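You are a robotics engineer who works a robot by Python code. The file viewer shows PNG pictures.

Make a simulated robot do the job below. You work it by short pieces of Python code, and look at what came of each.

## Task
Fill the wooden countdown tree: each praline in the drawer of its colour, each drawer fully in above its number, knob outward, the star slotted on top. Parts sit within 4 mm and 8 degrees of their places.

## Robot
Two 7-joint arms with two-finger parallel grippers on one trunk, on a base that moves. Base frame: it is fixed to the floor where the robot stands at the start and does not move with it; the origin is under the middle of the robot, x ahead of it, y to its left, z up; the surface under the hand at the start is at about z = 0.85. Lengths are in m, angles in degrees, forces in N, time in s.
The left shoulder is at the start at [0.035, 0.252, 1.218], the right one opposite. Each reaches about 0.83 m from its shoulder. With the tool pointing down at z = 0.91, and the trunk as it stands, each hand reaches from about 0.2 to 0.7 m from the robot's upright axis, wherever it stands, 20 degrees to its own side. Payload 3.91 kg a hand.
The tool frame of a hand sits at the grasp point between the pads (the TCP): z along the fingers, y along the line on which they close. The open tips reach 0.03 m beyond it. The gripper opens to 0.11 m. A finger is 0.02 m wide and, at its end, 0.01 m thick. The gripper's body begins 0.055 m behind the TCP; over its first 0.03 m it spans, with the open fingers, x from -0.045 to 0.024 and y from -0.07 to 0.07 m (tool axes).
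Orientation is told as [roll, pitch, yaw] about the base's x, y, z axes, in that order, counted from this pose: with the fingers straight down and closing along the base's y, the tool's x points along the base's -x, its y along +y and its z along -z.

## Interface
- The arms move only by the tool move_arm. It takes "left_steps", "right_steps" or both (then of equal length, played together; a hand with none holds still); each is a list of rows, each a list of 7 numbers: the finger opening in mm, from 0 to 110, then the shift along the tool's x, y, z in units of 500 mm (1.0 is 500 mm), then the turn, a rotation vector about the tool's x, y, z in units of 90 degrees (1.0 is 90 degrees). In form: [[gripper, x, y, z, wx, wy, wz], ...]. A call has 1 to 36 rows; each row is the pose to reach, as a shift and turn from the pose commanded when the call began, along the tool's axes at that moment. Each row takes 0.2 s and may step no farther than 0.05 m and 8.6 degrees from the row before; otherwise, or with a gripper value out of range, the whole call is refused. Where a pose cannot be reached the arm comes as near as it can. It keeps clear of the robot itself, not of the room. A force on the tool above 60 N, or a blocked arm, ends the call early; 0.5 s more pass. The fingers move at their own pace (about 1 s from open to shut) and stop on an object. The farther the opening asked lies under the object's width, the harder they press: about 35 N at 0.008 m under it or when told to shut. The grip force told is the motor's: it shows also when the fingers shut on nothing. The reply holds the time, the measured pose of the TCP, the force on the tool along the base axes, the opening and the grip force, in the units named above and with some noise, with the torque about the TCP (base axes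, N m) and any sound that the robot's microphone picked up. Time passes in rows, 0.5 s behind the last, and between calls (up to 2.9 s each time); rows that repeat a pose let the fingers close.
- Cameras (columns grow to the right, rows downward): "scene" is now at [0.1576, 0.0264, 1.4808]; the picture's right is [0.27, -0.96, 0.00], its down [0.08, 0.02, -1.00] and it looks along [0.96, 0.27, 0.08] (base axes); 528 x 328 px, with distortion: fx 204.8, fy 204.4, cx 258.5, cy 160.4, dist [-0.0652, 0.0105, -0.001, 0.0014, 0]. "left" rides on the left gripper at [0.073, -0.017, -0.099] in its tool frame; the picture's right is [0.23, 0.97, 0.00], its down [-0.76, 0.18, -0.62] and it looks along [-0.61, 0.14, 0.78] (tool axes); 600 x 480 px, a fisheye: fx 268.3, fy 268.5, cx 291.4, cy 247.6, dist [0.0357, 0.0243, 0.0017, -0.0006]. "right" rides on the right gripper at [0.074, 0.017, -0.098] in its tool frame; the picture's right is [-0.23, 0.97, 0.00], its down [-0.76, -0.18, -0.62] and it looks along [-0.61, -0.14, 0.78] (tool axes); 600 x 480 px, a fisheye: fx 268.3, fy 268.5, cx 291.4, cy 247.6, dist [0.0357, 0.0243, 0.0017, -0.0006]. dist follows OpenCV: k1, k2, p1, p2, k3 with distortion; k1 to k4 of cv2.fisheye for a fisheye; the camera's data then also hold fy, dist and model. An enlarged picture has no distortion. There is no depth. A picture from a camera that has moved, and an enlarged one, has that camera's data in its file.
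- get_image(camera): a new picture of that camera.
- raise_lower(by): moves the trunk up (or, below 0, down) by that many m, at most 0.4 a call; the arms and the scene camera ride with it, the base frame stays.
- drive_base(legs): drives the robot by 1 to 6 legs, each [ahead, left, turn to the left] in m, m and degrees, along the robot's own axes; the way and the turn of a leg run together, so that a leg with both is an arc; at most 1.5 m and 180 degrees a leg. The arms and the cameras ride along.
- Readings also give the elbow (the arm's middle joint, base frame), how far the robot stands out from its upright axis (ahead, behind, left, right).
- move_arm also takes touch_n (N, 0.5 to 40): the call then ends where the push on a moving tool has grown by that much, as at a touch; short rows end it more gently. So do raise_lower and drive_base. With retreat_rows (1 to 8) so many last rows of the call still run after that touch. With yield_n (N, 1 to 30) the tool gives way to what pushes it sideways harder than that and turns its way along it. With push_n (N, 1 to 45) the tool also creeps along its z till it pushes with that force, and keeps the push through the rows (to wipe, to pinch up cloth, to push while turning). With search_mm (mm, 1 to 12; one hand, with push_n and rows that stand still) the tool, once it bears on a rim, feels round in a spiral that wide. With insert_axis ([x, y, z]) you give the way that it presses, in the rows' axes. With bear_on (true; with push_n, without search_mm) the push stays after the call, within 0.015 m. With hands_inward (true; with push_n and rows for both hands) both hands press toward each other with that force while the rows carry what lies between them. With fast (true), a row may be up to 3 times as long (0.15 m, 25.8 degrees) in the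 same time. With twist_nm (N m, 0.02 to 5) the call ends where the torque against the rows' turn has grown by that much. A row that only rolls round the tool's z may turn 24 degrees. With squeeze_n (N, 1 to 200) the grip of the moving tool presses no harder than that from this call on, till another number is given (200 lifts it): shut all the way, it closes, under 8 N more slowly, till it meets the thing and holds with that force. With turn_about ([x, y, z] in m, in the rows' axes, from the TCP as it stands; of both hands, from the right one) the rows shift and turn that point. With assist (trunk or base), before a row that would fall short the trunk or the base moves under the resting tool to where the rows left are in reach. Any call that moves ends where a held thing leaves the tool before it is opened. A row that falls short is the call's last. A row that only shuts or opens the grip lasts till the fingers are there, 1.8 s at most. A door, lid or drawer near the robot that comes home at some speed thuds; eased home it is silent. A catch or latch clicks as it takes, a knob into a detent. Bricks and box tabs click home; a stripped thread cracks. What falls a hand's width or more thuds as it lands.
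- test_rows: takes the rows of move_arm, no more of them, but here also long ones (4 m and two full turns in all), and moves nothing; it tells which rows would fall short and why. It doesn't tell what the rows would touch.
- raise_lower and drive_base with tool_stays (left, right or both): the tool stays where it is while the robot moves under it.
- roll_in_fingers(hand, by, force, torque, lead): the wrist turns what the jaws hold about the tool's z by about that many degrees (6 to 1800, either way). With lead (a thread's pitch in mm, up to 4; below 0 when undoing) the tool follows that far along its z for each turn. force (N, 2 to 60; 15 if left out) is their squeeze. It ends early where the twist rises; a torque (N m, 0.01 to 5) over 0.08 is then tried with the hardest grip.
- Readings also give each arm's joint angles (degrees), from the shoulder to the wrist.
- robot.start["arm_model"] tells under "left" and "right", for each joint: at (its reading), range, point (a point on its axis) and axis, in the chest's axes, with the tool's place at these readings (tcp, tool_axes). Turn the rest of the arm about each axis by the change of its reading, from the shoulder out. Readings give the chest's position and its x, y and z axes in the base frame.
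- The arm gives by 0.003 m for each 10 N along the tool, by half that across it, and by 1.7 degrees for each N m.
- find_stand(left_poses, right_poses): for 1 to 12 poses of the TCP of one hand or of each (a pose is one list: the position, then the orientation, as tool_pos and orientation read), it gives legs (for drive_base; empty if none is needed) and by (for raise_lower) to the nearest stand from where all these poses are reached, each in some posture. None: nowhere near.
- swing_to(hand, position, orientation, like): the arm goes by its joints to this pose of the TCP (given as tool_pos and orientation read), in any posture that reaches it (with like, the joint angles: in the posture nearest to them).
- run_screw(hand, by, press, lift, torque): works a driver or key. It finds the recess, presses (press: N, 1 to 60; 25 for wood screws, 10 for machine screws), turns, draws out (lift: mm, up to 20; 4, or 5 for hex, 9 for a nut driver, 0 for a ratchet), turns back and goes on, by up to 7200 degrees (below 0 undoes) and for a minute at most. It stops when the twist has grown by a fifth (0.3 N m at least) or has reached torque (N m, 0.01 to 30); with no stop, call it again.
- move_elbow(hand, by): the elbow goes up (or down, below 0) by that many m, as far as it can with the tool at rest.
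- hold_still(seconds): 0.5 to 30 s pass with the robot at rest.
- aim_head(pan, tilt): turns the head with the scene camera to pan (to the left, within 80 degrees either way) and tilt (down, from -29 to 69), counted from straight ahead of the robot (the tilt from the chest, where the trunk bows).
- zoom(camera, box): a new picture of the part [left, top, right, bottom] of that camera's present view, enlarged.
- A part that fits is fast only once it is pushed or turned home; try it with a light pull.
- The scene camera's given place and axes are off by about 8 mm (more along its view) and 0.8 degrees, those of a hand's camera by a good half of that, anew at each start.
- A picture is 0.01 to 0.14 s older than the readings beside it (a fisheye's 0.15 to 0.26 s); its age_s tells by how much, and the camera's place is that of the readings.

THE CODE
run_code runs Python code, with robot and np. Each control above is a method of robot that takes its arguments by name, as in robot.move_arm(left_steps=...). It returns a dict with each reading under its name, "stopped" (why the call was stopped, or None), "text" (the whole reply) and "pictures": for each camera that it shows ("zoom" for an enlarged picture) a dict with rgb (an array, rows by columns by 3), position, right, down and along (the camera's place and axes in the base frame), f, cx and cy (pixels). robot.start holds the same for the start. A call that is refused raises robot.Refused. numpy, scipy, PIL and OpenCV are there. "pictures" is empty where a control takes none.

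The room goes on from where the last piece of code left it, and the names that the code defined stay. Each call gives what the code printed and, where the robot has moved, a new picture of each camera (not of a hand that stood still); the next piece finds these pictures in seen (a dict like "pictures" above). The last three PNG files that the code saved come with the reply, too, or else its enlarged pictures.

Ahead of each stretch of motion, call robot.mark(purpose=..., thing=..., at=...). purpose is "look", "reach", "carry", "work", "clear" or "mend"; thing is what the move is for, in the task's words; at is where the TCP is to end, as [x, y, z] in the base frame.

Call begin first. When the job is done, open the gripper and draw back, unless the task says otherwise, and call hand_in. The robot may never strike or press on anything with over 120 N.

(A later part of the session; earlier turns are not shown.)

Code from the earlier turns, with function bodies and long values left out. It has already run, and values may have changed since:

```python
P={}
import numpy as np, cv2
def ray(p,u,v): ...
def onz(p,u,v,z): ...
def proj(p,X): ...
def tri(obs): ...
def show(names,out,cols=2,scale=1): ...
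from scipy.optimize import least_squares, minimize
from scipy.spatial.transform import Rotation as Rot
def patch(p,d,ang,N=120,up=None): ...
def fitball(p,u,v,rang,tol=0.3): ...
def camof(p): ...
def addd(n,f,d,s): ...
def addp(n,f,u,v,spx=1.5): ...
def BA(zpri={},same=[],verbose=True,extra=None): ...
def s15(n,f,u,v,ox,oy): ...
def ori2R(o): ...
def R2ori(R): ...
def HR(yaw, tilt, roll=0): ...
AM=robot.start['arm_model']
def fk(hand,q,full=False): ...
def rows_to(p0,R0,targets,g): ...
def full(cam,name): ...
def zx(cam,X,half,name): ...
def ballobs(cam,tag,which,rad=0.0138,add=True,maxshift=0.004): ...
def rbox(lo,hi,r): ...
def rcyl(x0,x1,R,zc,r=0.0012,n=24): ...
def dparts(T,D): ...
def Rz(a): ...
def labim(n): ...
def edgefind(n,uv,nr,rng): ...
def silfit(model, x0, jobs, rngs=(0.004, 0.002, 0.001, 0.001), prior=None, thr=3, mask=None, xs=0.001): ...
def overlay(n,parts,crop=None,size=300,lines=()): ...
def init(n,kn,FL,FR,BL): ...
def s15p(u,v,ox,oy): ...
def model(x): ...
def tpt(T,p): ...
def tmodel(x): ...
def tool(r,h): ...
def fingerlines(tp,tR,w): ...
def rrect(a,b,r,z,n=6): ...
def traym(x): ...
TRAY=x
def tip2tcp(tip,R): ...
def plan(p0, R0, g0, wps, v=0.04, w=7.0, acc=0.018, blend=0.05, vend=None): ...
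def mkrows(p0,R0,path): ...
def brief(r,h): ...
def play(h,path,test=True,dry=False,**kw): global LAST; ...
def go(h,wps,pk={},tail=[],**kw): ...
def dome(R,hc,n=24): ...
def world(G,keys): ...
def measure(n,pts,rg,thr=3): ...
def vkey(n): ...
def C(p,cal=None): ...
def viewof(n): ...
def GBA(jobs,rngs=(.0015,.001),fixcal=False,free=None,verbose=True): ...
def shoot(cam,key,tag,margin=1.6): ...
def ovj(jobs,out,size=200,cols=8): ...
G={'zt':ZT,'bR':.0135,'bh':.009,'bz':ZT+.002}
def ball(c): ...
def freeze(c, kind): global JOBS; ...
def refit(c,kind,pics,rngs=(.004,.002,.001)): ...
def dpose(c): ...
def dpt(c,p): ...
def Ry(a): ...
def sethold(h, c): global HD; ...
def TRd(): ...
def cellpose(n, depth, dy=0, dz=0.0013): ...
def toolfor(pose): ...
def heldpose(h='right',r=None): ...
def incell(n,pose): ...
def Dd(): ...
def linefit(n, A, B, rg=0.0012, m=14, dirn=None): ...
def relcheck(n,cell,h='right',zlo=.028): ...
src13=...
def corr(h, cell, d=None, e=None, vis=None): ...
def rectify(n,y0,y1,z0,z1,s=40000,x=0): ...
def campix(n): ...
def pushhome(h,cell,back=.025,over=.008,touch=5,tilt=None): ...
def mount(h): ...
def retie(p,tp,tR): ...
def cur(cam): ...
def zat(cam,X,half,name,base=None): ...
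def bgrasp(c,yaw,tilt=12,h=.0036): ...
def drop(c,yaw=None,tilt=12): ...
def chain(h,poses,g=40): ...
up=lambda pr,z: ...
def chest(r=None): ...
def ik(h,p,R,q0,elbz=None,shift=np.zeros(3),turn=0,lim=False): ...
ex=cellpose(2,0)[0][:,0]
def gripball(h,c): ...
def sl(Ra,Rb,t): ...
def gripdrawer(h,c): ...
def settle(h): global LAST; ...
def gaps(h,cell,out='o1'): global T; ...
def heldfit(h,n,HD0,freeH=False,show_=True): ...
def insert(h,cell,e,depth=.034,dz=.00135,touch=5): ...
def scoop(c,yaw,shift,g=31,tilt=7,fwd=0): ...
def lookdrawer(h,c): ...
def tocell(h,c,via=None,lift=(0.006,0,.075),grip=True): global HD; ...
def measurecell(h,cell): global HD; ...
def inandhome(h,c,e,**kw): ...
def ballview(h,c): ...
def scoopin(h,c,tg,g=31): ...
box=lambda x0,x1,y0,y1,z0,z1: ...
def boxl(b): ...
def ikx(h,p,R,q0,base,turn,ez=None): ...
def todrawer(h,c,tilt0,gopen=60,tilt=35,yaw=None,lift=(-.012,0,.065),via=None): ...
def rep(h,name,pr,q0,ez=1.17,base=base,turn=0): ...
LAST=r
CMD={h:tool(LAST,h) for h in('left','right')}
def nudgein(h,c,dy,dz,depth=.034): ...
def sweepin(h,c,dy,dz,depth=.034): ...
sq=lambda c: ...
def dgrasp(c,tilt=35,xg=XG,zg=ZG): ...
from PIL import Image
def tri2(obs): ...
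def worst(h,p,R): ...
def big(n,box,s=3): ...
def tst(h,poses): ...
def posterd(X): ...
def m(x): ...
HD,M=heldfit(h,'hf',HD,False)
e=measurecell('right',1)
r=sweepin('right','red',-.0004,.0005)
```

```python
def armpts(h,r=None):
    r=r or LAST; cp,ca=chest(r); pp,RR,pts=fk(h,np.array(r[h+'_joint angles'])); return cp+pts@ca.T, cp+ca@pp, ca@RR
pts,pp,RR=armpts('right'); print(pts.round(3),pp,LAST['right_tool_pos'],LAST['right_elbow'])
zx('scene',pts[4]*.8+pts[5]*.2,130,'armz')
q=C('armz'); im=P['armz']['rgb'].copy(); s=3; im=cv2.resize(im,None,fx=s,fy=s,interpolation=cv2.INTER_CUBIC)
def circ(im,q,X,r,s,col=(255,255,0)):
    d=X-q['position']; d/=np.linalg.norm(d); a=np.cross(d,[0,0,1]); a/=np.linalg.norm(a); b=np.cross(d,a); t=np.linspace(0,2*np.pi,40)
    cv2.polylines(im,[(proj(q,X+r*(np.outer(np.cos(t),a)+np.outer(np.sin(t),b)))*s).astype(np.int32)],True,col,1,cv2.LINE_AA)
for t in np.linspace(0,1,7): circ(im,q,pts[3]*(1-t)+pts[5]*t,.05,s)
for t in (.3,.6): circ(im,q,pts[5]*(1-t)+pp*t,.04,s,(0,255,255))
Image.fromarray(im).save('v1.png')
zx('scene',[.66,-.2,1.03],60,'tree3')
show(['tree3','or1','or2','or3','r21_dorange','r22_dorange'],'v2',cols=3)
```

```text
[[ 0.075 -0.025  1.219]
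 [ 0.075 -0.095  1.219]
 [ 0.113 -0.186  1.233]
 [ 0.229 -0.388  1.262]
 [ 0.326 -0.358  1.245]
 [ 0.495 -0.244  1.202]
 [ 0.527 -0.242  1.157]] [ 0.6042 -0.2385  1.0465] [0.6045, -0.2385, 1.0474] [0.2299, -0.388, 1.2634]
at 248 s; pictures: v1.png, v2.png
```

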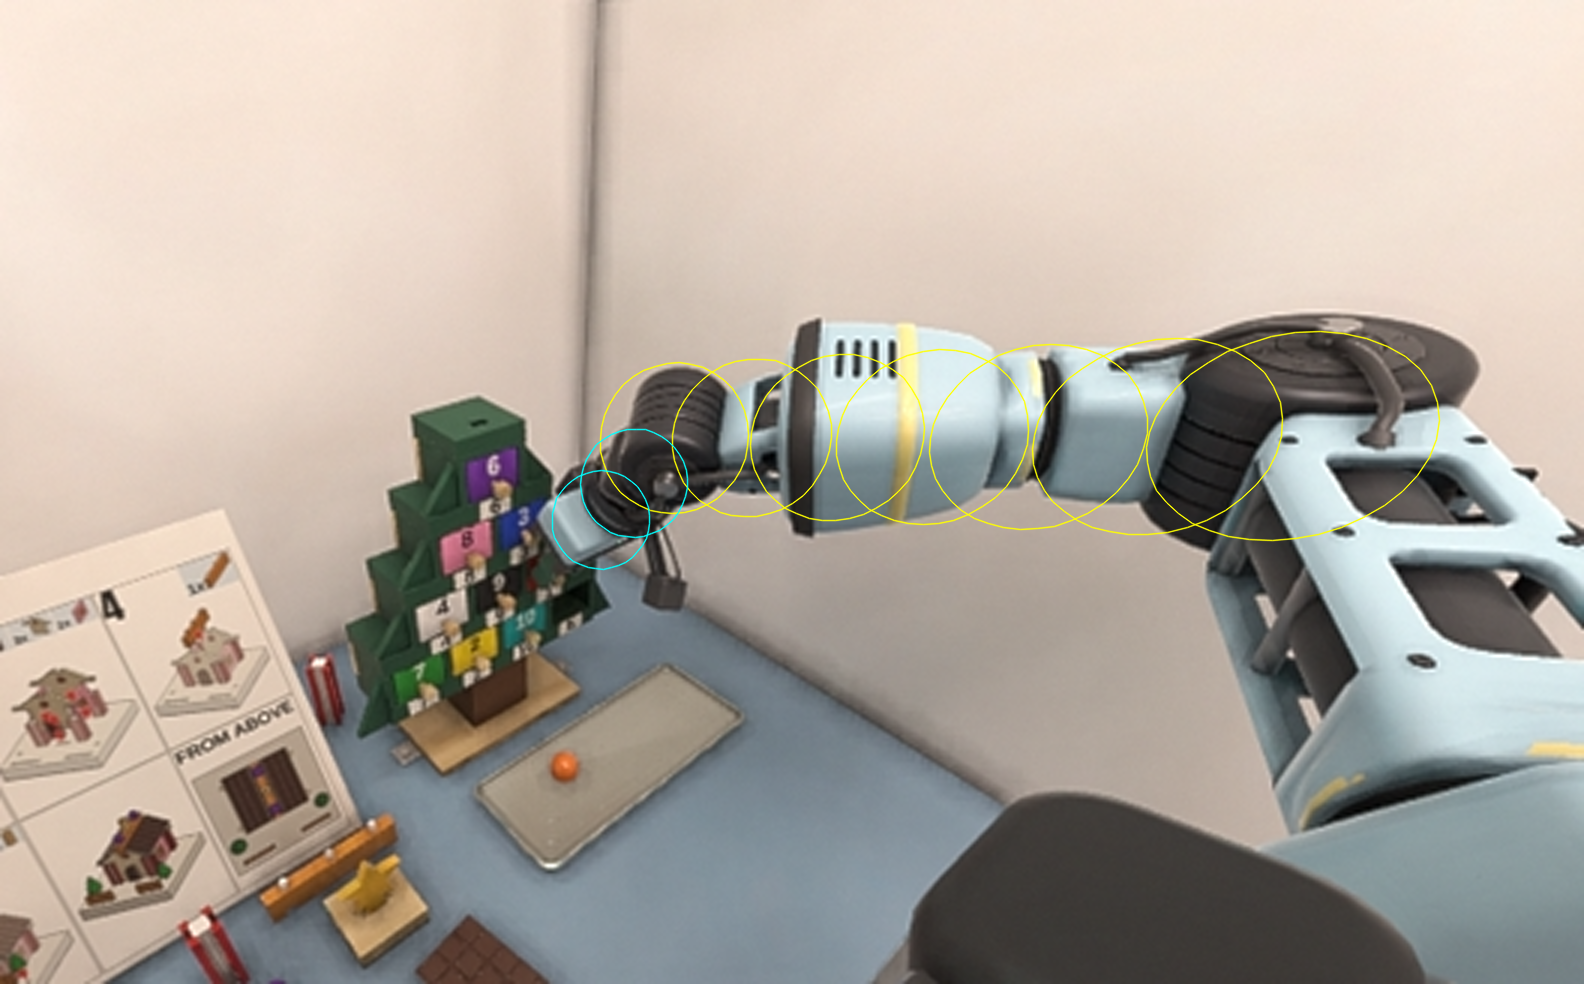

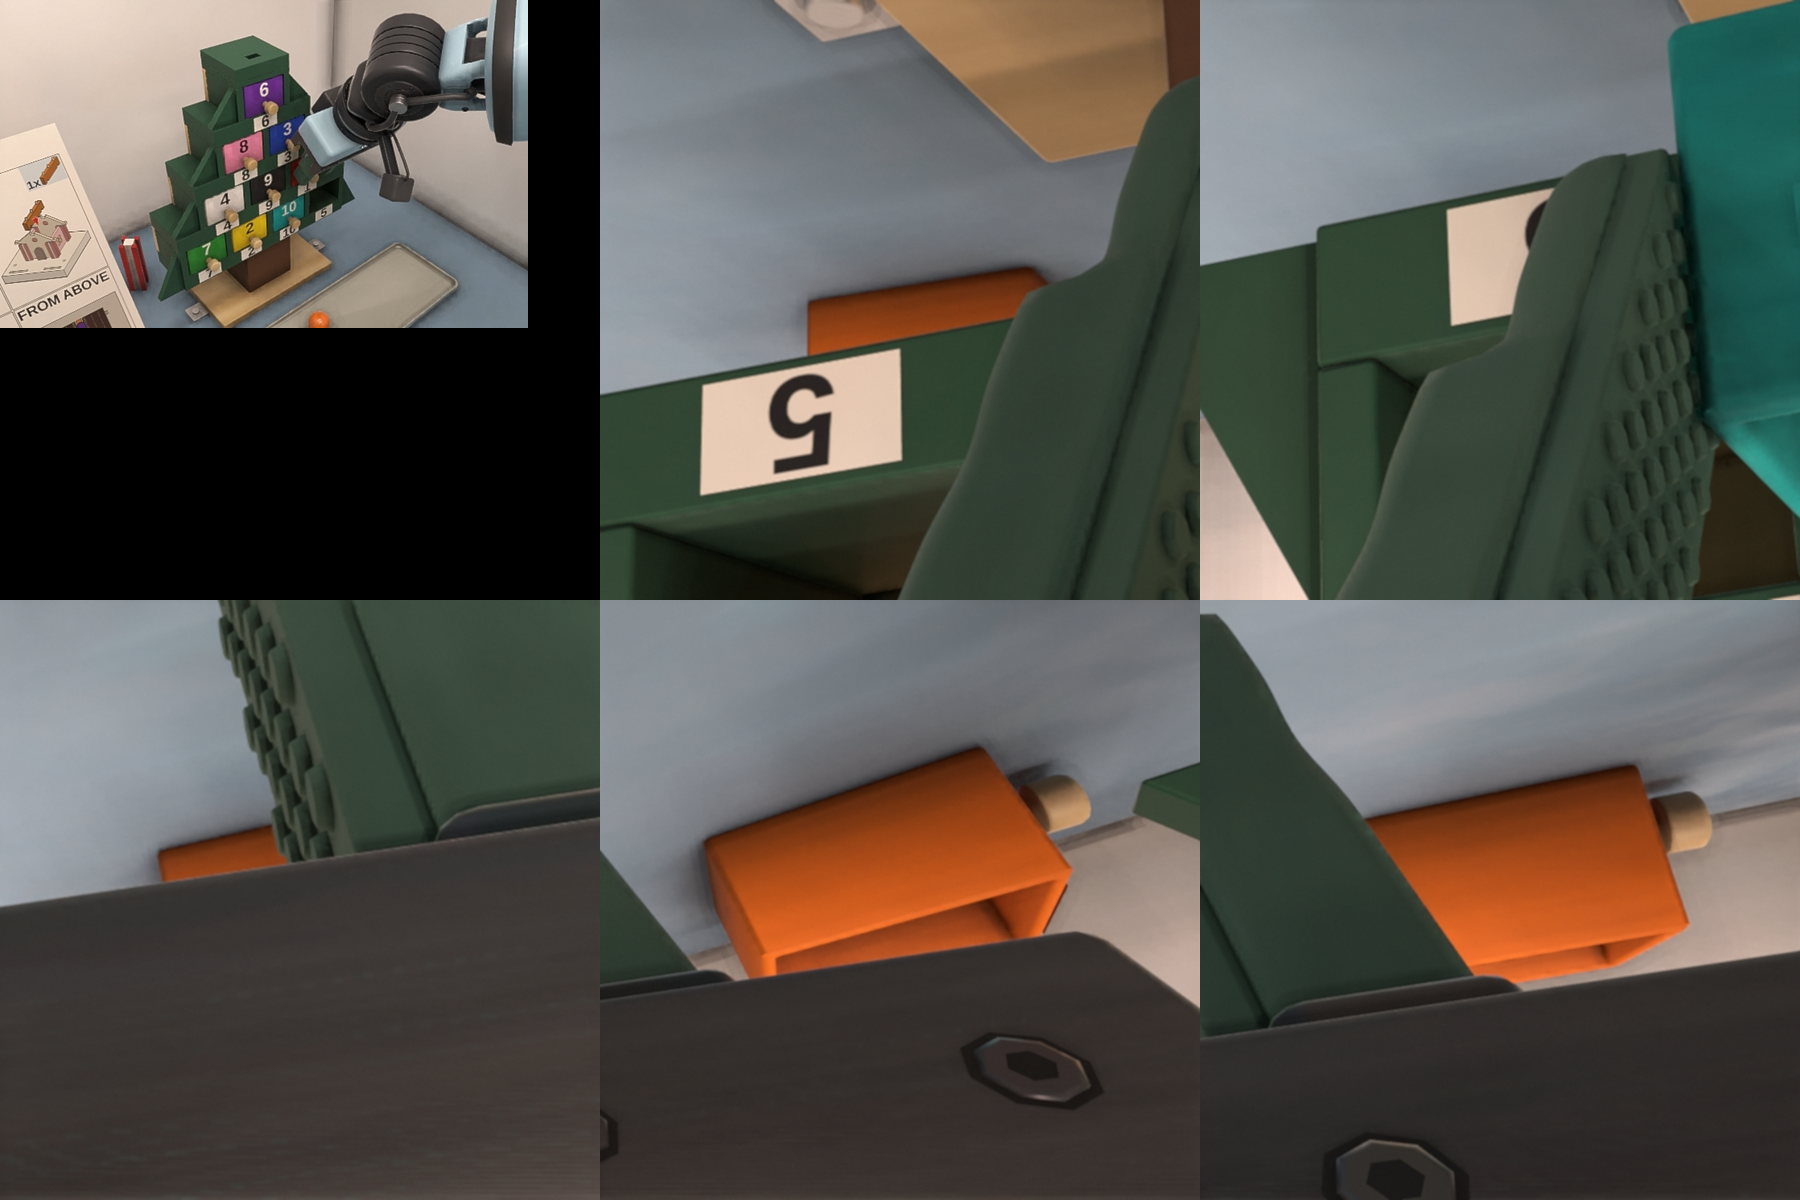

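```python
src18='''
def treed(X):
    T=TRd(); L=(np.atleast_2d(X)-tpt(T,[0,0,0]))@Rz(T['yaw']*1000); L[:,1]=abs(L[:,1]); best=np.full(len(L),9.)
    bx=[([0,0,-.1],[.072,.035,0])]
    for r in range(4):
        hw=(4-r)*T['py']/2+.004; z0=r*T['pz']-(.021 if r==0 else 0); z1=(r+1)*T['pz']+(.009 if r==3 else 0)
        bx.append(([0,0,z0],[.073,hw,z1]))
        for k in range(5): bx.append(([-.001,0,z0],[.012,hw+.032*(1-k/5),z0+(z1-z0)*(k+1)/5*(.8 if r else .9)]))
        bx.append(([-.017,0,r*T['pz']+.002],[0,hw-.025,r*T['pz']+.018]))
    for lo,hi in bx: best=np.minimum(best,np.linalg.norm(L-np.clip(L,lo,hi),axis=1))
    return best
def walld(X):
    X=np.atleast_2d(X); return np.minimum(X[:,1]-(-.515+.049*(X[:,0]-.2)),.876-.052*(X[:,1]+.33)-X[:,0])
def armcloud(h,q,cp,ca,w=.03):
    pp,RR,pts=fk(h,q); pts=cp+pts@ca.T; pp=cp+ca@pp; RR=ca@RR; E,W=pts[3],pts[5]; a=(pts[4]-W); a/=np.linalg.norm(a)
    u=np.cross(a,[0,0,1]); u/=np.linalg.norm(u); v=np.cross(a,u); t=np.linspace(0,2*np.pi,24,endpoint=False); ring=np.outer(np.cos(t),u)+np.outer(np.sin(t),v)
    o={}
    o['fore']=(np.concatenate([W+a*s+ring*r for s,r in((.05,.042),(.08,.066),(.1,.067),(.13,.066),(.17,.056),(.22,.042))]),0)
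    o['wrist']=(np.array([W,W+RR[:,2]*.04,W+RR[:,2]*.07]),np.array([.052,.045,.04])); o['elb']=(E[None],.066)
    s=1 if h=='right' else -1
    o['hand']=(np.array([[x,y,z] for x in(-.03,0,.024) for y in(-.058,0,.058) for z in(-.055,-.085,-.11)]+[[-.045,y,z] for y in(-.02,.02) for z in(-.055,-.085,-.11)]+[[x,y,z] for x in(-.01,.01) for y in(-w/2-.015,w/2+.015) for z in(-.03,0,.03)])@RR.T+pp,0)
    o['cam']=((RR@[.08,.018*s,-.106]+pp)[None],.024)
    return o,pts
def stand(base=None,turn=None,dz=0):
    cp,ca=chest(); b=np.array(LAST['robot x, y, heading'][:2]+[0])
    if base is None: return cp+[0,0,dz],ca
    Q=Rz(turn-LAST['robot x, y, heading'][2]); return Q@(cp-b)+np.array([base[0],base[1],dz]),Q@ca
def ik2(h,p,R,q0,cp,ca,sw=0):
    rg=np.array(AM[h]['range'],float)
    def f(q):
        pp,RR,pts=fk(h,q); pts=cp+pts@ca.T; d=pts[5]-pts[1]; d/=np.linalg.norm(d); e=pts[3]-pts[1]; e-=d*(e@d); upv=np.array([0,0,1.])-d*d[2]; upv/=np.linalg.norm(upv); out=np.cross(d,upv)*(1 if h=='right' else -1)
        return np.concatenate([(cp+ca@pp-p)*100,Rot.from_matrix(ca@RR@R.T).as_rotvec()*20,[(np.arctan2(e@upv,e@out)-np.radians(sw))*.5],(q-q0)*1e-4])
    r=least_squares(f,np.clip(q0,rg[:,0]+3.1,rg[:,1]-3.1),bounds=(rg[:,0]+3,rg[:,1]-3)); return r.x,np.linalg.norm(r.fun[:6])
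def clear(h,q,cp,ca,w=.03):
    o,pts=armcloud(h,q,cp,ca,w); return {k:int(round((treed(X)-r).min()*1000)) for k,(X,r) in o.items()}, {k:int(round((walld(X)-r).min()*1000)) for k,(X,r) in o.items()}
def swivel(h,r=None):
    pts=armpts(h,r)[0]; d=pts[5]-pts[1]; d/=np.linalg.norm(d); e=pts[3]-pts[1]; e-=d*(e@d); upv=np.array([0,0,1.])-d*d[2]; upv/=np.linalg.norm(upv); out=np.cross(d,upv)*(1 if h=='right' else -1); return np.degrees(np.arctan2(e@upv,e@out))
'''
exec(src18)
print('swivel now',swivel('right'),swivel('left'), clear('right',np.array(LAST['right_joint angles']),*stand()))
def opinch(tilt,xo=.0,depth=.014):
    R=HR(G['daorange']*1000-90,-tilt); return tip2tcp(dpt('orange',[G['DL']-.0015,.007+xo,G['DH']-depth]),R),R
print(opinch(35)[0],opinch(35)[1].round(2))
q0=np.array([115,45,-110,50,-90,40,-10.])
for bx_ in (.11,.125,.14,.16):
  for tl in (25,30,35,40,50):
    for sw in (0,20):
        cp,ca=stand((bx_,.157),-.2); q,er=ik2('right',*opinch(tl),q0,cp,ca,sw); print(bx_,tl,sw,q.round(0),round(er,2),*clear('right',q,cp,ca)[:1], min(clear('right',q,cp,ca)[1].values()))
```

```text
swivel now 13.180804295001833 12.493952603037469 ({'fore': 175, 'wrist': 51, 'elb': 374, 'hand': 0, 'cam': 110}, {'fore': 109, 'wrist': 205, 'elb': 60, 'hand': 199, 'cam': 251})
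[ 0.7962 -0.3533  0.8963] [[ 0.82 -0.01  0.57]
 [-0.   -1.   -0.  ]
 [ 0.57  0.   -0.82]]
0.11 25 0 [ 91.  28. -82.  11. -84.  53. -22.] 0.37 {'fore': 0, 'wrist': 21, 'elb': 106, 'hand': 20, 'cam': 117} 30
0.11 25 20 [  93.   28. -103.   11.  -64.   51.  -23.] 0.37 {'fore': 0, 'wrist': 21, 'elb': 106, 'hand': 20, 'cam': 117} 30
0.11 30 0 [ 89.  38. -83.  29. -88.  47. -12.] 0.0 {'fore': 2, 'wrist': 16, 'elb': 146, 'hand': 13, 'cam': 110} 40
0.11 30 20 [  95.   38. -106.   29.  -67.   42.  -13.] 0.0 {'fore': 2, 'wrist': 16, 'elb': 143, 'hand': 13, 'cam': 110} 40
0.11 35 0 [ 86.  43. -81.  39. -92.  41.  -6.] 0.0 {'fore': 16, 'wrist': 11, 'elb': 171, 'hand': 4, 'cam': 99} 53
0.11 35 20 [  95.   43. -106.   39.  -72.   34.   -7.] 0.0 {'fore': 14, 'wrist': 11, 'elb': 168, 'hand': 4, 'cam': 99} 53
0.11 40 0 [ 83.  46. -79.  46. -96.  35.  -2.] 0.0 {'fore': 22, 'wrist': 9, 'elb': 190, 'hand': 0, 'cam': 88} 54
0.11 40 20 [  94.   46. -106.   46.  -77.   27.   -3.] 0.0 {'fore': 25, 'wrist': 9, 'elb': 184, 'hand': 0, 'cam': 88} 54
0.11 50 0 [  77.   51.  -76.   54. -105.   22.    6.] 0.0 {'fore': 37, 'wrist': -5, 'elb': 218, 'hand': 0, 'cam': 69} 56
0.11 50 20 [  91.   51. -104.   54.  -91.   13.   10.] 0.0 {'fore': 36, 'wrist': -5, 'elb': 209, 'hand': 0, 'cam': 69} 56
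0.125 25 0 [ 90.  38. -83.  30. -89.  52. -11.] 0.0 {'fore': 3, 'wrist': 24, 'elb': 133, 'hand': 23, 'cam': 121} 26
0.125 25 20 [  96.   38. -106.   30.  -69.   47.  -12.] 0.0 {'fore': 5, 'wrist': 24, 'elb': 129, 'hand': 23, 'cam': 121} 26
0.125 30 0 [ 87.  44. -81.  40. -93.  46.  -5.] 0.0 {'fore': 10, 'wrist': 16, 'elb': 160, 'hand': 13, 'cam': 110} 40
0.125 30 20 [  96.   43. -107.   40.  -73.   39.   -6.] 0.0 {'fore': 9, 'wrist': 16, 'elb': 155, 'hand': 13, 'cam': 110} 40
0.125 35 0 [ 85.  47. -80.  48. -97.  41.  -0.] 0.0 {'fore': 22, 'wrist': 11, 'elb': 181, 'hand': 4, 'cam': 99} 53
0.125 35 20 [  96.   47. -107.   48.  -78.   32.   -1.] 0.0 {'fore': 21, 'wrist': 11, 'elb': 174, 'hand': 4, 'cam': 99} 53
0.125 40 0 [  82.   50.  -78.   53. -101.   35.    4.] 0.0 {'fore': 25, 'wrist': 9, 'elb': 198, 'hand': 0, 'cam': 88} 54
0.125 40 20 [  95.   50. -106.   53.  -83.   26.    4.] 0.0 {'fore': 29, 'wrist': 9, 'elb': 189, 'hand': 0, 'cam': 88} 54
0.125 50 0 [  75.   54.  -74.   59. -111.   23.   12.] 0.0 {'fore': 40, 'wrist': -5, 'elb': 223, 'hand': 0, 'cam': 69} 56
0.125 50 20 [  91.   54. -105.   59. -102.   13.   21.] 0.0 {'fore': 38, 'wrist': -5, 'elb': 212, 'hand': 0, 'cam': 69} 56
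0.14 25 0 [ 88.  44. -82.  41. -93.  52.  -4.] 0.0 {'fore': 10, 'wrist': 24, 'elb': 147, 'hand': 23, 'cam': 121} 26
0.14 25 20 [  98.   43. -107.   41.  -74.   45.   -5.] 0.0 {'fore': 13, 'wrist': 24, 'elb': 141, 'hand': 23, 'cam': 121} 26
0.14 30 0 [ 86.  48. -80.  49. -97.  47.   0.] 0.0 {'fore': 14, 'wrist': 16, 'elb': 170, 'hand': 13, 'cam': 110} 40
0.14 30 20 [  98.   48. -107.   49.  -78.   38.   -0.] 0.0 {'fore': 15, 'wrist': 16, 'elb': 162, 'hand': 13, 'cam': 110} 40
0.14 35 0 [  83.   51.  -78.   54. -100.   41.    4.] 0.0 {'fore': 27, 'wrist': 11, 'elb': 188, 'hand': 4, 'cam': 99} 53
0.14 35 20 [  97.   51. -107.   54.  -83.   31.    5.] 0.0 {'fore': 26, 'wrist': 11, 'elb': 179, 'hand': 4, 'cam': 99} 53
0.14 40 0 [  80.   54.  -76.   59. -104.   35.    8.] 0.0 {'fore': 28, 'wrist': 9, 'elb': 203, 'hand': 0, 'cam': 88} 54
0.14 40 20 [  96.   53. -107.   59.  -89.   25.   10.] 0.0 {'fore': 32, 'wrist': 9, 'elb': 193, 'hand': 0, 'cam': 88} 54
0.14 50 0 [  73.   57.  -72.   64. -115.   23.   17.] 0.0 {'fore': 42, 'wrist': -5, 'elb': 226, 'hand': 0, 'cam': 69} 56
0.14 50 20 [  91.   57. -105.   64. -112.   13.   31.] 0.0 {'fore': 40, 'wrist': -5, 'elb': 215, 'hand': 0, 'cam': 69} 56
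0.16 25 0 [ 87.  49. -80.  51. -97.  52.   2.] 0.0 {'fore': 16, 'wrist': 24, 'elb': 158, 'hand': 23, 'cam': 121} 26
0.16 25 20 [  99.   49. -108.   51.  -79.   43.    1.] 0.0 {'fore': 19, 'wrist': 24, 'elb': 151, 'hand': 23, 'cam': 121} 26
0.16 30 0 [  84.   53.  -79.   57. -101.   47.    5.] 0.0 {'fore': 20, 'wrist': 16, 'elb': 177, 'hand': 13, 'cam': 110} 40
0.16 30 20 [  99.   52. -108.   57.  -83.   37.    6.] 0.0 {'fore': 22, 'wrist': 16, 'elb': 169, 'hand': 13, 'cam': 110} 40
0.16 35 0 [  80.   55.  -76.   62. -104.   41.    9.] 0.0 {'fore': 30, 'wrist': 11, 'elb': 193, 'hand': 4, 'cam': 99} 53
0.16 35 20 [  98.   55. -108.   62.  -89.   31.   11.] 0.0 {'fore': 31, 'wrist': 11, 'elb': 185, 'hand': 4, 'cam': 99} 53
0.16 40 0 [  77.   58.  -74.   66. -109.   36.   13.] 0.0 {'fore': 30, 'wrist': 9, 'elb': 207, 'hand': 0, 'cam': 88} 54
0.16 40 20 [  96.   57. -107.   66.  -96.   25.   17.] 0.0 {'fore': 35, 'wrist': 9, 'elb': 198, 'hand': 0, 'cam': 88} 54
0.16 50 0 [  69.   60.  -69.   71. -121.   24.   22.] 0.0 {'fore': 44, 'wrist': -5, 'elb': 229, 'hand': 0, 'cam': 69} 56
0.16 50 20 [  91.   61. -105.   71. -123.   14.   42.] 0.0 {'fore': 43, 'wrist': -5, 'elb': 218, 'hand': 0, 'cam': 69} 56
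at 248 s; pictures: none, as the robot has not moved
```

```python
def opinch(tilt,dyaw=0,depth=.014,c='orange',yo=.006,z0=0):
    R=HR(G['da'+c]*1000-90+dyaw,-tilt); return tip2tcp(dpt(c,[G['DL']-.0015,yo,G['DH']-depth+z0]),R),R
for bx_,tn_ in ((.125,-.2),(.14,-.2),(.125,5),(.125,8)):
  for tl in (25,30,35):
    for dy in (0,8,15):
        cp,ca=stand((bx_,.157),tn_); q,er=ik2('right',*opinch(tl,dy),q0,cp,ca,12); a,b=clear('right',q,cp,ca,.026); print(bx_,tn_,tl,dy,q.round(0),round(er,2),[a[k] for k in('fore','wrist','hand')],'wall',min(b.items(),key=lambda t:t[1]))
print({k:np.round(v,4) for k,v in zip(range(9),np.ravel(TRAY))} if not isinstance(TRAY,dict) else TRAY)
print([onz(C('l30'),u/2,v/2,.858).round(3) for u,v in((72,222),(248,216),(256,310),(88,310))])
print(LAST['stands out'])
show(['body'],'v1',cols=1)
```

```text
0.125 -0.2 25 0 [ 94.  39. -97.  30. -78.  49. -11.] 0.0 [5, 24, 22] wall ('cam', 27)
0.125 -0.2 25 8 [ 93.  36. -96.  23. -70.  52. -27.] 0.0 [8, 33, 17] wall ('cam', 24)
0.125 -0.2 25 15 [ 92.  31. -94.  11. -64.  56. -43.] 0.26 [9, 39, 21] wall ('cam', 25)
0.125 -0.2 30 0 [ 93.  44. -97.  41. -82.  42.  -4.] 0.0 [10, 16, 12] wall ('cam', 41)
0.125 -0.2 30 8 [ 92.  43. -96.  36. -72.  44. -21.] 0.0 [19, 27, 11] wall ('cam', 38)
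0.125 -0.2 30 15 [ 92.  40. -95.  28. -64.  48. -37.] 0.0 [22, 38, 23] wall ('cam', 36)
0.125 -0.2 35 0 [ 92.  48. -96.  48. -86.  36.   0.] 0.0 [22, 11, 3] wall ('cam', 54)
0.125 -0.2 35 8 [ 91.  47. -95.  43. -73.  37. -19.] 0.0 [27, 25, 11] wall ('cam', 52)
0.125 -0.2 35 15 [ 91.  45. -95.  36. -63.  41. -36.] 0.0 [30, 37, 22] wall ('cam', 49)
0.14 -0.2 25 0 [ 94.  44. -97.  41. -82.  48.  -4.] 0.0 [11, 24, 22] wall ('cam', 27)
0.14 -0.2 25 8 [ 94.  43. -97.  37. -75.  49. -19.] 0.0 [18, 33, 17] wall ('cam', 24)
0.14 -0.2 25 15 [ 93.  41. -96.  31. -69.  52. -32.] 0.0 [21, 41, 23] wall ('cam', 22)
0.14 -0.2 30 0 [ 93.  48. -97.  49. -86.  41.   1.] 0.0 [17, 16, 12] wall ('cam', 41)
0.14 -0.2 30 8 [ 93.  48. -96.  45. -77.  43. -16.] 0.0 [25, 27, 11] wall ('cam', 38)
0.14 -0.2 30 15 [ 92.  46. -96.  39. -69.  45. -30.] 0.0 [30, 38, 23] wall ('cam', 36)
0.14 -0.2 35 0 [ 91.  52. -96.  55. -91.  35.   5.] 0.0 [27, 11, 3] wall ('cam', 54)
0.14 -0.2 35 8 [ 91.  51. -95.  50. -78.  36. -14.] 0.0 [33, 25, 11] wall ('cam', 52)
0.14 -0.2 35 15 [ 91.  50. -95.  45. -67.  39. -31.] 0.0 [37, 37, 22] wall ('cam', 49)
0.125 5 25 0 [ 93.  51. -95.  44. -83.  48.  -3.] 0.0 [13, 24, 22] wall ('cam', 27)
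0.125 5 25 8 [ 92.  51. -95.  40. -76.  49. -17.] 0.0 [20, 33, 17] wall ('cam', 24)
0.125 5 25 15 [ 92.  49. -94.  35. -70.  51. -30.] 0.0 [24, 41, 23] wall ('cam', 22)
0.125 5 30 0 [ 91.  55. -94.  52. -87.  41.   2.] 0.0 [18, 16, 12] wall ('cam', 41)
0.125 5 30 8 [ 91.  55. -94.  47. -78.  42. -15.] 0.0 [26, 27, 11] wall ('cam', 38)
0.125 5 30 15 [ 90.  53. -93.  42. -70.  45. -29.] 0.0 [31, 38, 23] wall ('cam', 36)
0.125 5 35 0 [ 89.  58. -93.  57. -92.  35.   6.] 0.0 [28, 11, 3] wall ('cam', 54)
0.125 5 35 8 [ 88.  58. -92.  53. -79.  36. -13.] 0.0 [34, 25, 11] wall ('cam', 52)
0.125 5 35 15 [ 88.  57. -92.  48. -68.  38. -30.] 0.0 [39, 37, 22] wall ('cam', 49)
0.125 8 25 0 [ 91.  58. -94.  50. -86.  47.   0.] 0.0 [16, 24, 22] wall ('cam', 27)
0.125 8 25 8 [ 91.  57. -93.  46. -79.  48. -14.] 0.0 [24, 33, 17] wall ('cam', 24)
0.125 8 25 15 [ 91.  56. -93.  42. -73.  50. -27.] 0.0 [29, 41, 23] wall ('cam', 22)
0.125 8 30 0 [ 89.  61. -92.  56. -90.  41.   4.] 0.0 [21, 16, 12] wall ('cam', 41)
0.125 8 30 8 [ 89.  61. -91.  52. -80.  42. -12.] 0.0 [29, 27, 11] wall ('cam', 38)
0.125 8 30 15 [ 88.  60. -91.  48. -72.  44. -26.] 0.0 [34, 38, 23] wall ('cam', 36)
0.125 8 35 0 [ 86.  64. -90.  61. -94.  35.   9.] 0.0 [31, 11, 3] wall ('cam', 54)
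0.125 8 35 8 [ 86.  64. -89.  57. -81.  35. -11.] 0.0 [36, 25, 11] wall ('cam', 52)
0.125 8 35 15 [ 85.  62. -89.  52. -71.  38. -27.] 0.0 [42, 37, 22] wall ('fore', 47)
{0: np.float64(0.5207), 1: np.float64(-0.2419), 2: np.float64(0.0042), 3: np.float64(0.0574), 4: np.float64(0.1392), 5: np.float64(0.0109), 6: np.float64(0.0113), 7: np.float64(0.005)}
[array([ 0.471, -0.382,  0.858]), array([ 0.454, -0.109,  0.858]), array([ 0.565, -0.104,  0.858]), array([ 0.591, -0.382,  0.858])]
[0.591, 0.28, 0.442, 0.619]
at 248 s; pictures: v1.png
```

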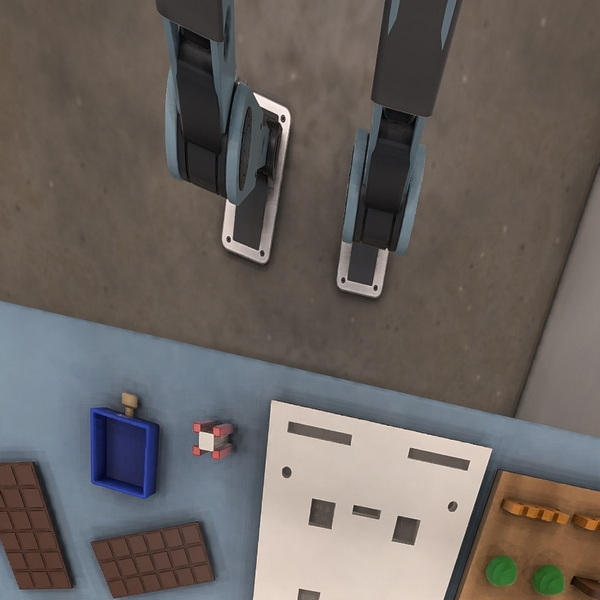

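```python
cpC,caC=stand((.14,.157),-.2)
def ev(name,pr,q,w=.03,st_=None,sw=12):
    cp,ca=st_ or (cpC,caC); q,er=ik2('right',pr[0],pr[1],q,cp,ca,sw); a,b=clear('right',q,cp,ca,w); print(f'{name:10s}',pr[0].round(3),q.round(0),round(er,2),'tree',min(a.items(),key=lambda t:t[1]),'wall',min(b.items(),key=lambda t:t[1])); return q
for sp in [(.498,-.262,-30),(.50,-.255,-45),(.497,-.27,-10),(.40,-.2,-45),(.40,-.25,-30)]:
    G['dxtmp'],G['dytmp'],G['datmp']=sp[0],sp[1],sp[2]/1000; print(sp)
    q=ev('set',opinch(31,0,c='tmp'),np.array([100,60,-100,90,-110,50,-30.]))
    q=ev('ball',bgrasp('orange',sp[2]),q); q=ev('drop',drop('tmp'),q); q=ev('grasp',dgrasp('tmp',35),q,.06)
HDs=HD
for d_ in (-.064,-.004,.034): q=ev('cell5',toolfor(cellpose(5,d_)),q,.05)
```

```text
(0.498, -0.262, -30)
set        [ 0.542 -0.298  0.897] [ 32.  85. -39. 100. -71.  50. -61.] 0.0 tree ('cam', 42) wall ('elb', 24)
ball       [ 0.53  -0.186  0.887] [  98.   68. -108.  123. -121.   70.  -87.] 0.0 tree ('hand', 32) wall ('elb', 49)
drop       [ 0.518 -0.274  0.919] [ 106.   83. -111.  122. -114.   68. -105.] 0.0 tree ('hand', 50) wall ('elb', 25)
grasp      [ 0.492 -0.258  0.891] [  41.   83.  -61.  135. -159.   71.  -82.] 0.0 tree ('hand', 93) wall ('elb', 26)
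(0.5, -0.255, -45)
set        [ 0.533 -0.301  0.897] [ 133.   91. -144.  107.  -77.   37.  -42.] 0.0 tree ('cam', 51) wall ('elb', 21)
ball       [ 0.531 -0.185  0.887] [  99.   66. -109.  122. -119.   73.  -72.] 0.0 tree ('hand', 23) wall ('elb', 55)
drop       [ 0.516 -0.271  0.919] [ 106.   81. -111.  122. -115.   72.  -88.] 0.0 tree ('hand', 43) wall ('elb', 27)
grasp      [ 0.495 -0.25   0.891] [  79.   77.  -98.  134. -154.   83.  -64.] 0.0 tree ('hand', 79) wall ('elb', 33)
(0.497, -0.27, -10)
set        [ 0.551 -0.289  0.897] [ 72.  80. -77.  92. -64.  60. -82.] 0.0 tree ('hand', 25) wall ('fore', 28)
ball       [ 0.53  -0.188  0.887] [  97.   71. -107.  123. -120.   65. -110.] 0.0 tree ('hand', 43) wall ('elb', 43)
drop       [ 0.52  -0.274  0.919] [ 105.   84. -110.  121. -111.   64. -128.] 0.0 tree ('hand', 59) wall ('elb', 24)
grasp      [ 0.49  -0.269  0.891] [ 122.   93. -144.  133. -158.   50. -101.] 0.0 tree ('hand', 106) wall ('elb', 22)
(0.4, -0.2, -45)
set        [ 0.433 -0.246  0.897] [ 121.  109. -134.  129.  -99.   41.  -27.] 0.0 tree ('cam', 132) wall ('elb', 37)
ball       [ 0.531 -0.185  0.887] [  99.   66. -109.  122. -119.   73.  -72.] 0.0 tree ('hand', 23) wall ('elb', 55)
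drop       [ 0.416 -0.216  0.919] [ 104.   86. -115.  141. -123.   76.  -74.] 0.96 tree ('hand', 131) wall ('elb', 23)
grasp      [ 0.395 -0.195  0.891] [  82.   66. -116.  141. -158.   99.  -45.] 4.26 tree ('hand', 148) wall ('elb', 56)
(0.4, -0.25, -30)
set        [ 0.444 -0.286  0.897] [ 123.  106. -133.  117.  -79.   49.  -59.] 0.0 tree ('cam', 126) wall ('elb', 32)
ball       [ 0.53  -0.186  0.887] [  98.   68. -109.  123. -121.   70.  -87.] 0.0 tree ('hand', 32) wall ('elb', 49)
drop       [ 0.42  -0.262  0.919] [ 107.   97. -117.  139. -123.   70. -101.] 0.0 tree ('hand', 146) wall ('elb', 22)
grasp      [ 0.394 -0.246  0.891] [ 115.   95. -144.  141. -161.   64.  -81.] 4.02 tree ('hand', 166) wall ('elb', 23)
cell5      [ 0.501 -0.274  0.992] [  87.  103.  -89.  137. -125.   47. -135.] 0.0 tree ('hand', 87) wall ('elb', 26)
cell5      [ 0.561 -0.271  0.992] [  32.   94.  -32.  127. -122.   47. -133.] 0.0 tree ('hand', 27) wall ('elb', 21)
cell5      [ 0.599 -0.269  0.992] [ 142.   84. -142.  121. -120.   47. -134.] 0.0 tree ('hand', 5) wall ('elb', 24)
at 248 s; pictures: none, as the robot has not moved
```

```python
stB=stand()
for sp in [(.498,-.262,-30),(.497,-.265,-15),(.385,-.19,-20),(.385,-.2,0),(.38,-.17,-35)]:
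    G['dxtmp'],G['dytmp'],G['datmp']=sp[0],sp[1],sp[2]/1000; print(sp)
    q=ev('set',opinch(31,0,c='tmp'),np.array([100,60,-100,90,-110,50,-30.]),st_=stB)
    q=ev('ball',bgrasp('orange',sp[2]),q,st_=stB); q=ev('drop',drop('tmp'),q,st_=stB); q=ev('grasp',dgrasp('tmp',35),q,.06,st_=stB)
for d_ in (-.064,-.004,.034): q=ev('cell5',toolfor(cellpose(5,d_)),q,.05,st_=stB)
gO=opinch(31,15); print(gO[0])
p0,R0=CMD['right']; RO=gO[1]
P1=np.array([.585,-.335,1.115])
Rmid=Rot.from_rotvec(Rot.from_matrix(RO@R0.T).as_rotvec()*.2).as_matrix()@R0
print('turn',Rot.from_matrix(R0.T@RO).as_rotvec(degrees=True))
path1=plan(p0,R0,25,[(p0-ex*.07,R0,25,.03),(np.array([.53,-.29,1.09]),Rot.from_rotvec(Rot.from_matrix(RO@R0.T).as_rotvec()*.6).as_matrix()@R0,25,.06),(P1,RO,24)],v=.04,w=8.3,acc=.016,vend=.008)
q=np.array(LAST['right_joint angles'])
for i,(p,R,g) in enumerate(path1): q=ev('p%d'%i,(p,R),q,.025,st_=stB)
for f in (.03,.06,.1): q=ev('drive',(P1+[f,0,0],RO),q,.025,st_=stand((.04+f,.157),-.2))
path2=plan(P1+[.1,0,0],RO,24,[(gO[0]+[-.005,-.003,.13],RO,24,.06),(gO[0],RO,24)],v=.03,acc=.016,vend=.008)
for i,(p,R,g) in enumerate(path2): q=ev('d%d'%i,(p,R),q,.025)
```

```text
(0.498, -0.262, -30)
set        [ 0.542 -0.298  0.897] [ 87.  70. -91.  79. -63.  53. -66.] 0.0 tree ('cam', 42) wall ('fore', 39)
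ball       [ 0.53  -0.186  0.887] [  99.   56. -106.  102. -111.   67.  -98.] 0.0 tree ('hand', 32) wall ('elb', 89)
drop       [ 0.518 -0.274  0.919] [ 104.   68. -106.  101. -107.   67. -112.] 0.0 tree ('hand', 50) wall ('elb', 56)
grasp      [ 0.492 -0.258  0.891] [  87.   72. -100.  118. -148.   67.  -85.] 0.0 tree ('hand', 93) wall ('elb', 47)
(0.497, -0.265, -15)
set        [ 0.549 -0.289  0.897] [ 89.  65. -93.  71. -58.  62. -83.] 0.0 tree ('hand', 28) wall ('fore', 43)
ball       [ 0.53  -0.187  0.887] [  99.   58. -106.  102. -111.   64. -114.] 0.0 tree ('hand', 42) wall ('elb', 83)
drop       [ 0.519 -0.271  0.919] [ 104.   69. -106.  101. -105.   64. -128.] 0.0 tree ('hand', 58) wall ('elb', 53)
grasp      [ 0.49  -0.263  0.891] [  79.   77.  -92.  118. -147.   55. -102.] 0.0 tree ('hand', 102) wall ('elb', 38)
(0.385, -0.19, -20)
set        [ 0.435 -0.218  0.897] [ 70.  82. -79. 109. -76.  48. -56.] 0.0 tree ('hand', 125) wall ('elb', 32)
ball       [ 0.53  -0.187  0.887] [  99.   58. -106.  102. -111.   65. -109.] 0.0 tree ('hand', 40) wall ('elb', 85)
drop       [ 0.407 -0.198  0.919] [ 107.   75. -113.  129. -118.   70. -100.] 0.0 tree ('hand', 164) wall ('elb', 40)
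grasp      [ 0.378 -0.188  0.891] [  85.   76. -110.  141. -161.   75.  -77.] 0.5 tree ('hand', 205) wall ('elb', 39)
(0.385, -0.2, 0)
set        [ 0.441 -0.209  0.897] [ 85.  76. -92. 101. -67.  58. -78.] 0.0 tree ('hand', 111) wall ('elb', 39)
ball       [ 0.529 -0.189  0.887] [  99.   60. -105.  102. -108.   61. -132.] 0.0 tree ('hand', 46) wall ('elb', 78)
drop       [ 0.408 -0.2    0.919] [ 107.   78. -113.  129. -116.   65. -123.] 0.0 tree ('hand', 168) wall ('elb', 36)
grasp      [ 0.378 -0.2    0.891] [   6.   83.  -28.  139. -161.   56. -107.] 0.0 tree ('hand', 219) wall ('elb', 31)
(0.38, -0.17, -35)
set        [ 0.421 -0.21   0.897] [ 43.  85. -53. 118. -91.  41. -31.] 0.0 tree ('cam', 143) wall ('elb', 29)
ball       [ 0.531 -0.186  0.887] [ 100.   56. -106.  101. -111.   68.  -93.] 0.0 tree ('hand', 29) wall ('elb', 91)
drop       [ 0.399 -0.183  0.919] [ 107.   72. -114.  131. -119.   74.  -80.] 0.0 tree ('hand', 160) wall ('elb', 46)
grasp      [ 0.374 -0.166  0.891] [  90.   65. -116.  141. -157.   90.  -56.] 0.0 tree ('hand', 203) wall ('elb', 63)
cell5      [ 0.501 -0.274  0.992] [ 143.   84. -142.  120. -119.   47. -135.] 0.0 tree ('hand', 87) wall ('elb', 29)
cell5      [ 0.561 -0.271  0.992] [ 119.   75. -117.  108. -115.   46. -138.] 0.0 tree ('hand', 27) wall ('elb', 40)
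cell5      [ 0.599 -0.269  0.992] [ 114.   69. -112.  100. -111.   45. -142.] 0.0 tree ('hand', 5) wall ('elb', 52)
[ 0.7974 -0.3573  0.8975]
turn [  5.9151   9.6903 169.7445]
p0         [ 0.592 -0.239  1.047] [ 128.   68. -119.  106. -108.   51. -137.] 0.0 tree ('hand', 3) wall ('elb', 55)
p1         [ 0.564 -0.241  1.047] [ 133.   72. -125.  112. -110.   51. -135.] 0.0 tree ('hand', 22) wall ('elb', 46)
p2         [ 0.535 -0.244  1.049] [ 143.   75. -134.  117. -111.   52. -129.] 0.0 tree ('hand', 50) wall ('elb', 39)
p3         [ 0.534 -0.248  1.053] [ 145.   75. -136.  117. -110.   52. -122.] 0.0 tree ('hand', 49) wall ('elb', 39)
p4         [ 0.534 -0.252  1.056] [ 147.   75. -137.  117. -108.   53. -115.] 0.0 tree ('hand', 48) wall ('elb', 39)
p5         [ 0.533 -0.256  1.06 ] [ 148.   75. -138.  116. -107.   53. -109.] 0.0 tree ('hand', 49) wall ('elb', 39)
p6         [ 0.533 -0.259  1.063] [ 150.   75. -139.  115. -105.   54. -102.] 0.0 tree ('hand', 49) wall ('elb', 39)
p7         [ 0.533 -0.263  1.066] [ 152.   75. -140.  115. -103.   54.  -95.] 0.0 tree ('hand', 51) wall ('elb', 39)
p8         [ 0.532 -0.267  1.07 ] [ 153.   75. -141.  114. -102.   54.  -89.] 0.0 tree ('hand', 53) wall ('elb', 39)
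p9         [ 0.532 -0.271  1.073] [ 155.   75. -143.  113. -100.   55.  -83.] 0.0 tree ('hand', 57) wall ('elb', 39)
p10        [ 0.531 -0.275  1.076] [ 157.   75. -144.  113.  -98.   55.  -76.] 0.0 tree ('hand', 57) wall ('elb', 39)
p11        [ 0.531 -0.278  1.08 ] [ 157.   75. -144.  112.  -97.   55.  -70.] 0.0 tree ('hand', 58) wall ('elb', 39)
p12        [ 0.531 -0.282  1.083] [ 158.   76. -144.  111.  -95.   56.  -64.] 0.0 tree ('hand', 60) wall ('elb', 38)
p13        [ 0.531 -0.286  1.086] [ 159.   76. -144.  110.  -94.   57.  -57.] 0.0 tree ('hand', 60) wall ('elb', 38)
p14        [ 0.532 -0.29   1.09 ] [ 159.   76. -144.  109.  -92.   57.  -51.] 0.0 tree ('hand', 58) wall ('elb', 38)
p15        [ 0.536 -0.295  1.093] [ 159.   75. -144.  107.  -90.   57.  -45.] 0.0 tree ('hand', 56) wall ('elb', 39)
p16        [ 0.542 -0.3    1.096] [ 159.   75. -144.  105.  -88.   56.  -40.] 0.0 tree ('hand', 54) wall ('elb', 40)
p17        [ 0.549 -0.305  1.099] [ 158.   74. -144.  103.  -85.   55.  -34.] 0.0 tree ('hand', 55) wall ('elb', 42)
p18        [ 0.555 -0.311  1.102] [ 157.   73. -142.  100.  -83.   55.  -28.] 0.0 tree ('hand', 57) wall ('elb', 43)
p19        [ 0.562 -0.316  1.104] [ 155.   72. -141.   98.  -82.   55.  -23.] 0.0 tree ('hand', 62) wall ('elb', 44)
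p20        [ 0.568 -0.321  1.107] [ 153.   72. -139.   96.  -80.   55.  -17.] 0.0 tree ('hand', 56) wall ('elb', 45)
p21        [ 0.575 -0.327  1.11 ] [ 152.   71. -138.   93.  -78.   55.  -11.] 0.0 tree ('hand', 49) wall ('elb', 46)
p22        [ 0.58  -0.331  1.113] [ 151.   71. -136.   91.  -77.   55.   -6.] 0.0 tree ('hand', 46) wall ('elb', 47)
p23        [ 0.584 -0.334  1.114] [ 150.   71. -136.   90.  -76.   55.   -3.] 0.0 tree ('hand', 44) wall ('elb', 48)
p24        [ 0.585 -0.335  1.115] [ 149.   70. -135.   90.  -76.   55.   -2.] 0.0 tree ('hand', 44) wall ('elb', 48)
drive      [ 0.615 -0.335  1.115] [ 150.   71. -136.   90.  -76.   55.   -2.] 0.0 tree ('hand', 34) wall ('elb', 47)
drive      [ 0.645 -0.335  1.115] [ 150.   71. -136.   90.  -76.   55.   -2.] 0.0 tree ('hand', 34) wall ('elb', 45)
drive      [ 0.685 -0.335  1.115] [ 150.   71. -136.   90.  -76.   55.   -2.] 0.0 tree ('hand', 42) wall ('elb', 43)
d0         [ 0.694 -0.337  1.108] [ 145.   70. -132.   88.  -76.   55.   -3.] 0.0 tree ('hand', 41) wall ('elb', 45)
d1         [ 0.715 -0.342  1.091] [ 135.   68. -124.   82.  -76.   54.   -5.] 0.0 tree ('hand', 46) wall ('fore', 45)
d2         [ 0.736 -0.347  1.073] [ 127.   65. -117.   76.  -75.   53.   -8.] 0.0 tree ('hand', 51) wall ('fore', 44)
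d3         [ 0.757 -0.352  1.055] [ 120.   61. -112.   68.  -74.   53.  -12.] 0.0 tree ('hand', 46) wall ('fore', 44)
d4         [ 0.775 -0.356  1.033] [ 114.   58. -108.   62.  -73.   52.  -16.] 0.0 tree ('hand', 45) wall ('fore', 45)
d5         [ 0.787 -0.358  1.008] [ 109.   55. -105.   56.  -72.   51.  -19.] 0.0 tree ('hand', 40) wall ('fore', 46)
d6         [ 0.794 -0.359  0.981] [ 104.   53. -102.   51.  -71.   49.  -22.] 0.0 tree ('hand', 29) wall ('cam', 43)
d7         [ 0.795 -0.359  0.953] [100.  51. -99.  48. -71.  47. -24.] 0.0 tree ('hand', 23) wall ('cam', 41)
d8         [ 0.796 -0.358  0.925] [ 96.  49. -97.  45. -70.  45. -27.] 0.0 tree ('hand', 23) wall ('cam', 40)
d9         [ 0.797 -0.357  0.905] [ 93.  48. -96.  42. -69.  44. -29.] 0.0 tree ('hand', 23) wall ('cam', 39)
d10        [ 0.797 -0.357  0.897] [ 92.  47. -95.  41. -68.  44. -30.] 0.0 tree ('hand', 23) wall ('cam', 39)
at 248 s; pictures: none, as the robot has not moved
```

```python
h='right'; p0,R0=CMD[h]; rv=Rot.from_matrix(RO@R0.T).as_rotvec(); RT=lambda t:Rot.from_rotvec(rv*t).as_matrix()@R0
path1=plan(p0,R0,25,[(p0-ex*.04,R0,25,.02),(np.array([.515,-.275,1.08]),RT(.45),25,.12),(P1,RO,24)],v=.04,w=8.3,acc=.016,vend=.012)
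q=np.array(LAST['right_joint angles']); mn=[]
for i,(p,R,g) in enumerate(path1):
    q,er=ik2(h,p,R,q,*stB,12); a,b=clear(h,q,*stB,.025); mn.append((min(a.values()),min(b.values())))
print(mn); assert min(m[0] for m in mn[2:])>30
robot.mark(purpose="reach", thing="orange drawer", at=list(gO[0]))
r=play(h,path1); print('swivel',swivel(h),clear(h,np.array(LAST['right_joint angles']),*stand()))
```

```text
[(3, 55), (21, 46), (26, 45), (31, 43), (36, 42), (41, 41), (46, 40), (52, 39), (58, 39), (62, 37), (64, 37), (65, 37), (64, 37), (59, 38), (54, 39), (52, 41), (53, 42), (55, 43), (60, 44), (57, 45), (51, 46), (46, 47), (45, 48), (44, 48)]
Traceback (most recent call last):
  File "code135", line 6, in <module>
    print(mn); assert min(m[0] for m in mn[2:])>30
                      ^^^^^^^^^^^^^^^^^^^^^^^^^^^^
AssertionError
at 248 s; pictures: none, as the robot has not moved
```

```python
robot.mark(purpose="reach", thing="orange drawer", at=list(gO[0]))
r=play(h,path1); print('swivel',swivel(h),clear(h,np.array(LAST['right_joint angles']),*stand()))
for f in (.03,.06,.1): print(clear(h,np.array(LAST['right_joint angles']),*stand((LAST['robot x, y, heading'][0]+f,.157),-.2)))
```

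```text
right t 252.9 pos [0.5848, -0.3348, 1.1122] ori [0.0, 30.9, -165.4] F [-0.3, 0.2, 0.4] T [0.02, -0.05, 0.02] w 0.0242 gf 0.0 
  q [128.3, 74.2, -108.0, 89.3, -84.0, 62.3, -0.3] elb [0.184, -0.4078, 1.2523] out [0.576, 0.28, 0.442, 0.627] stopped None
   ["right joints allow a turn about the tool's z of: [170.0, -170.0]"]
   err mm [-0.2  0.2 -2.8] deg [-0.03  0.1  -0.08]
swivel 1.61204978666131 ({'fore': 236, 'wrist': 128, 'elb': 418, 'hand': 42, 'cam': 126}, {'fore': 50, 'wrist': 88, 'elb': 43, 'hand': 87, 'cam': 121})
({'fore': 213, 'wrist': 112, 'elb': 391, 'hand': 32, 'cam': 124}, {'fore': 48, 'wrist': 87, 'elb': 41, 'hand': 85, 'cam': 120})
({'fore': 192, 'wrist': 101, 'elb': 365, 'hand': 32, 'cam': 126}, {'fore': 47, 'wrist': 85, 'elb': 39, 'hand': 83, 'cam': 118})
({'fore': 167, 'wrist': 95, 'elb': 330, 'hand': 40, 'cam': 128}, {'fore': 45, 'wrist': 83, 'elb': 38, 'hand': 81, 'cam': 116})
at 253 s; pictures: scene, right
```

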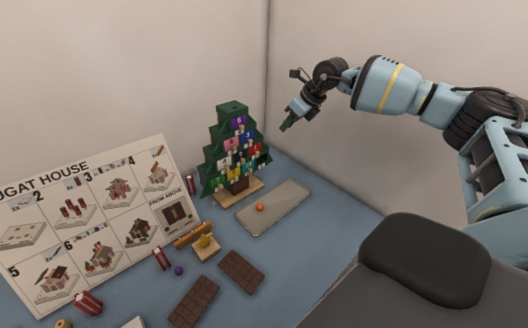

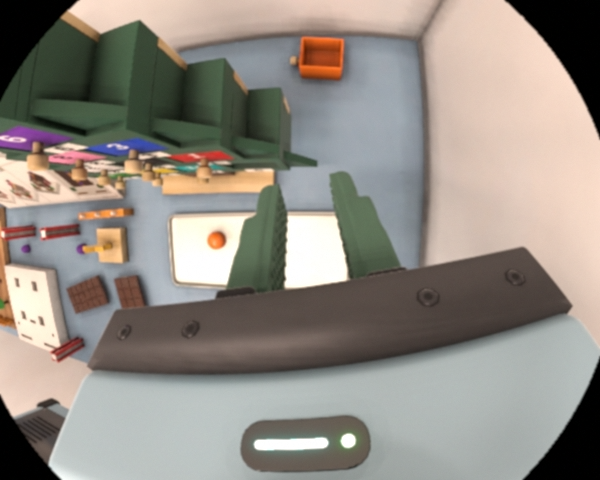

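```python
n=shoot('right','d:orange','r33',1.6); refit('orange','d',[n],rngs=(.005,.002,.001))
full('right','r33f'); q_=C('r33f'); s=2.5; im=cv2.resize(P['r33f']['rgb'],None,fx=s,fy=s,interpolation=cv2.INTER_CUBIC)
def line(im,q_,a,b,s,col=(255,255,0)):
    X=np.linspace(a,b,12); cv2.polylines(im,[((proj(q_,X)+.5)*s-.5).round().astype(np.int32)],False,col,1,cv2.LINE_AA)
T=TRd()
for r_ in range(4):
    hw=(4-r_)*T['py']/2+.004; z1=(r_+1)*T['pz']+(.009 if r_==3 else 0); z0=r_*T['pz']-(.021 if r_==0 else 0)
    line(im,q_,tpt(T,[0,-hw,z1]),tpt(T,[.073,-hw,z1]),s); line(im,q_,tpt(T,[.073,-hw,z0]),tpt(T,[.073,-hw,z1]),s); line(im,q_,tpt(T,[0,-hw-.032,z0]),tpt(T,[0,-hw,z1-.01]),s,(255,0,255))
line(im,q_,np.array([.4,-.515+.049*.2,.85]),np.array([.884,-.515+.049*.684,.85]),s,(0,255,255)); line(im,q_,np.array([.884,-.4815,.85]),np.array([.876-.052*.2,-.13,.85]),s,(0,255,255))
Image.fromarray(im[:800]).save('v1.png')
zx('right',[.50,.03,.89],40,'st_r2'); zx('right',tpt(T,[0,-.02,.1]),110,'flush1')
show([overlay(n,list(world(G,['d:orange','k:orange']).values()),1.4,600),'st_r2','flush1'],'v2',cols=3)
```

```text
orange moved by [ 2.   2.9 -0.6] -> [ 0.8087 -0.2943 -0.091 ] med 0.18
at 253 s; pictures: v1.png, v2.png
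```

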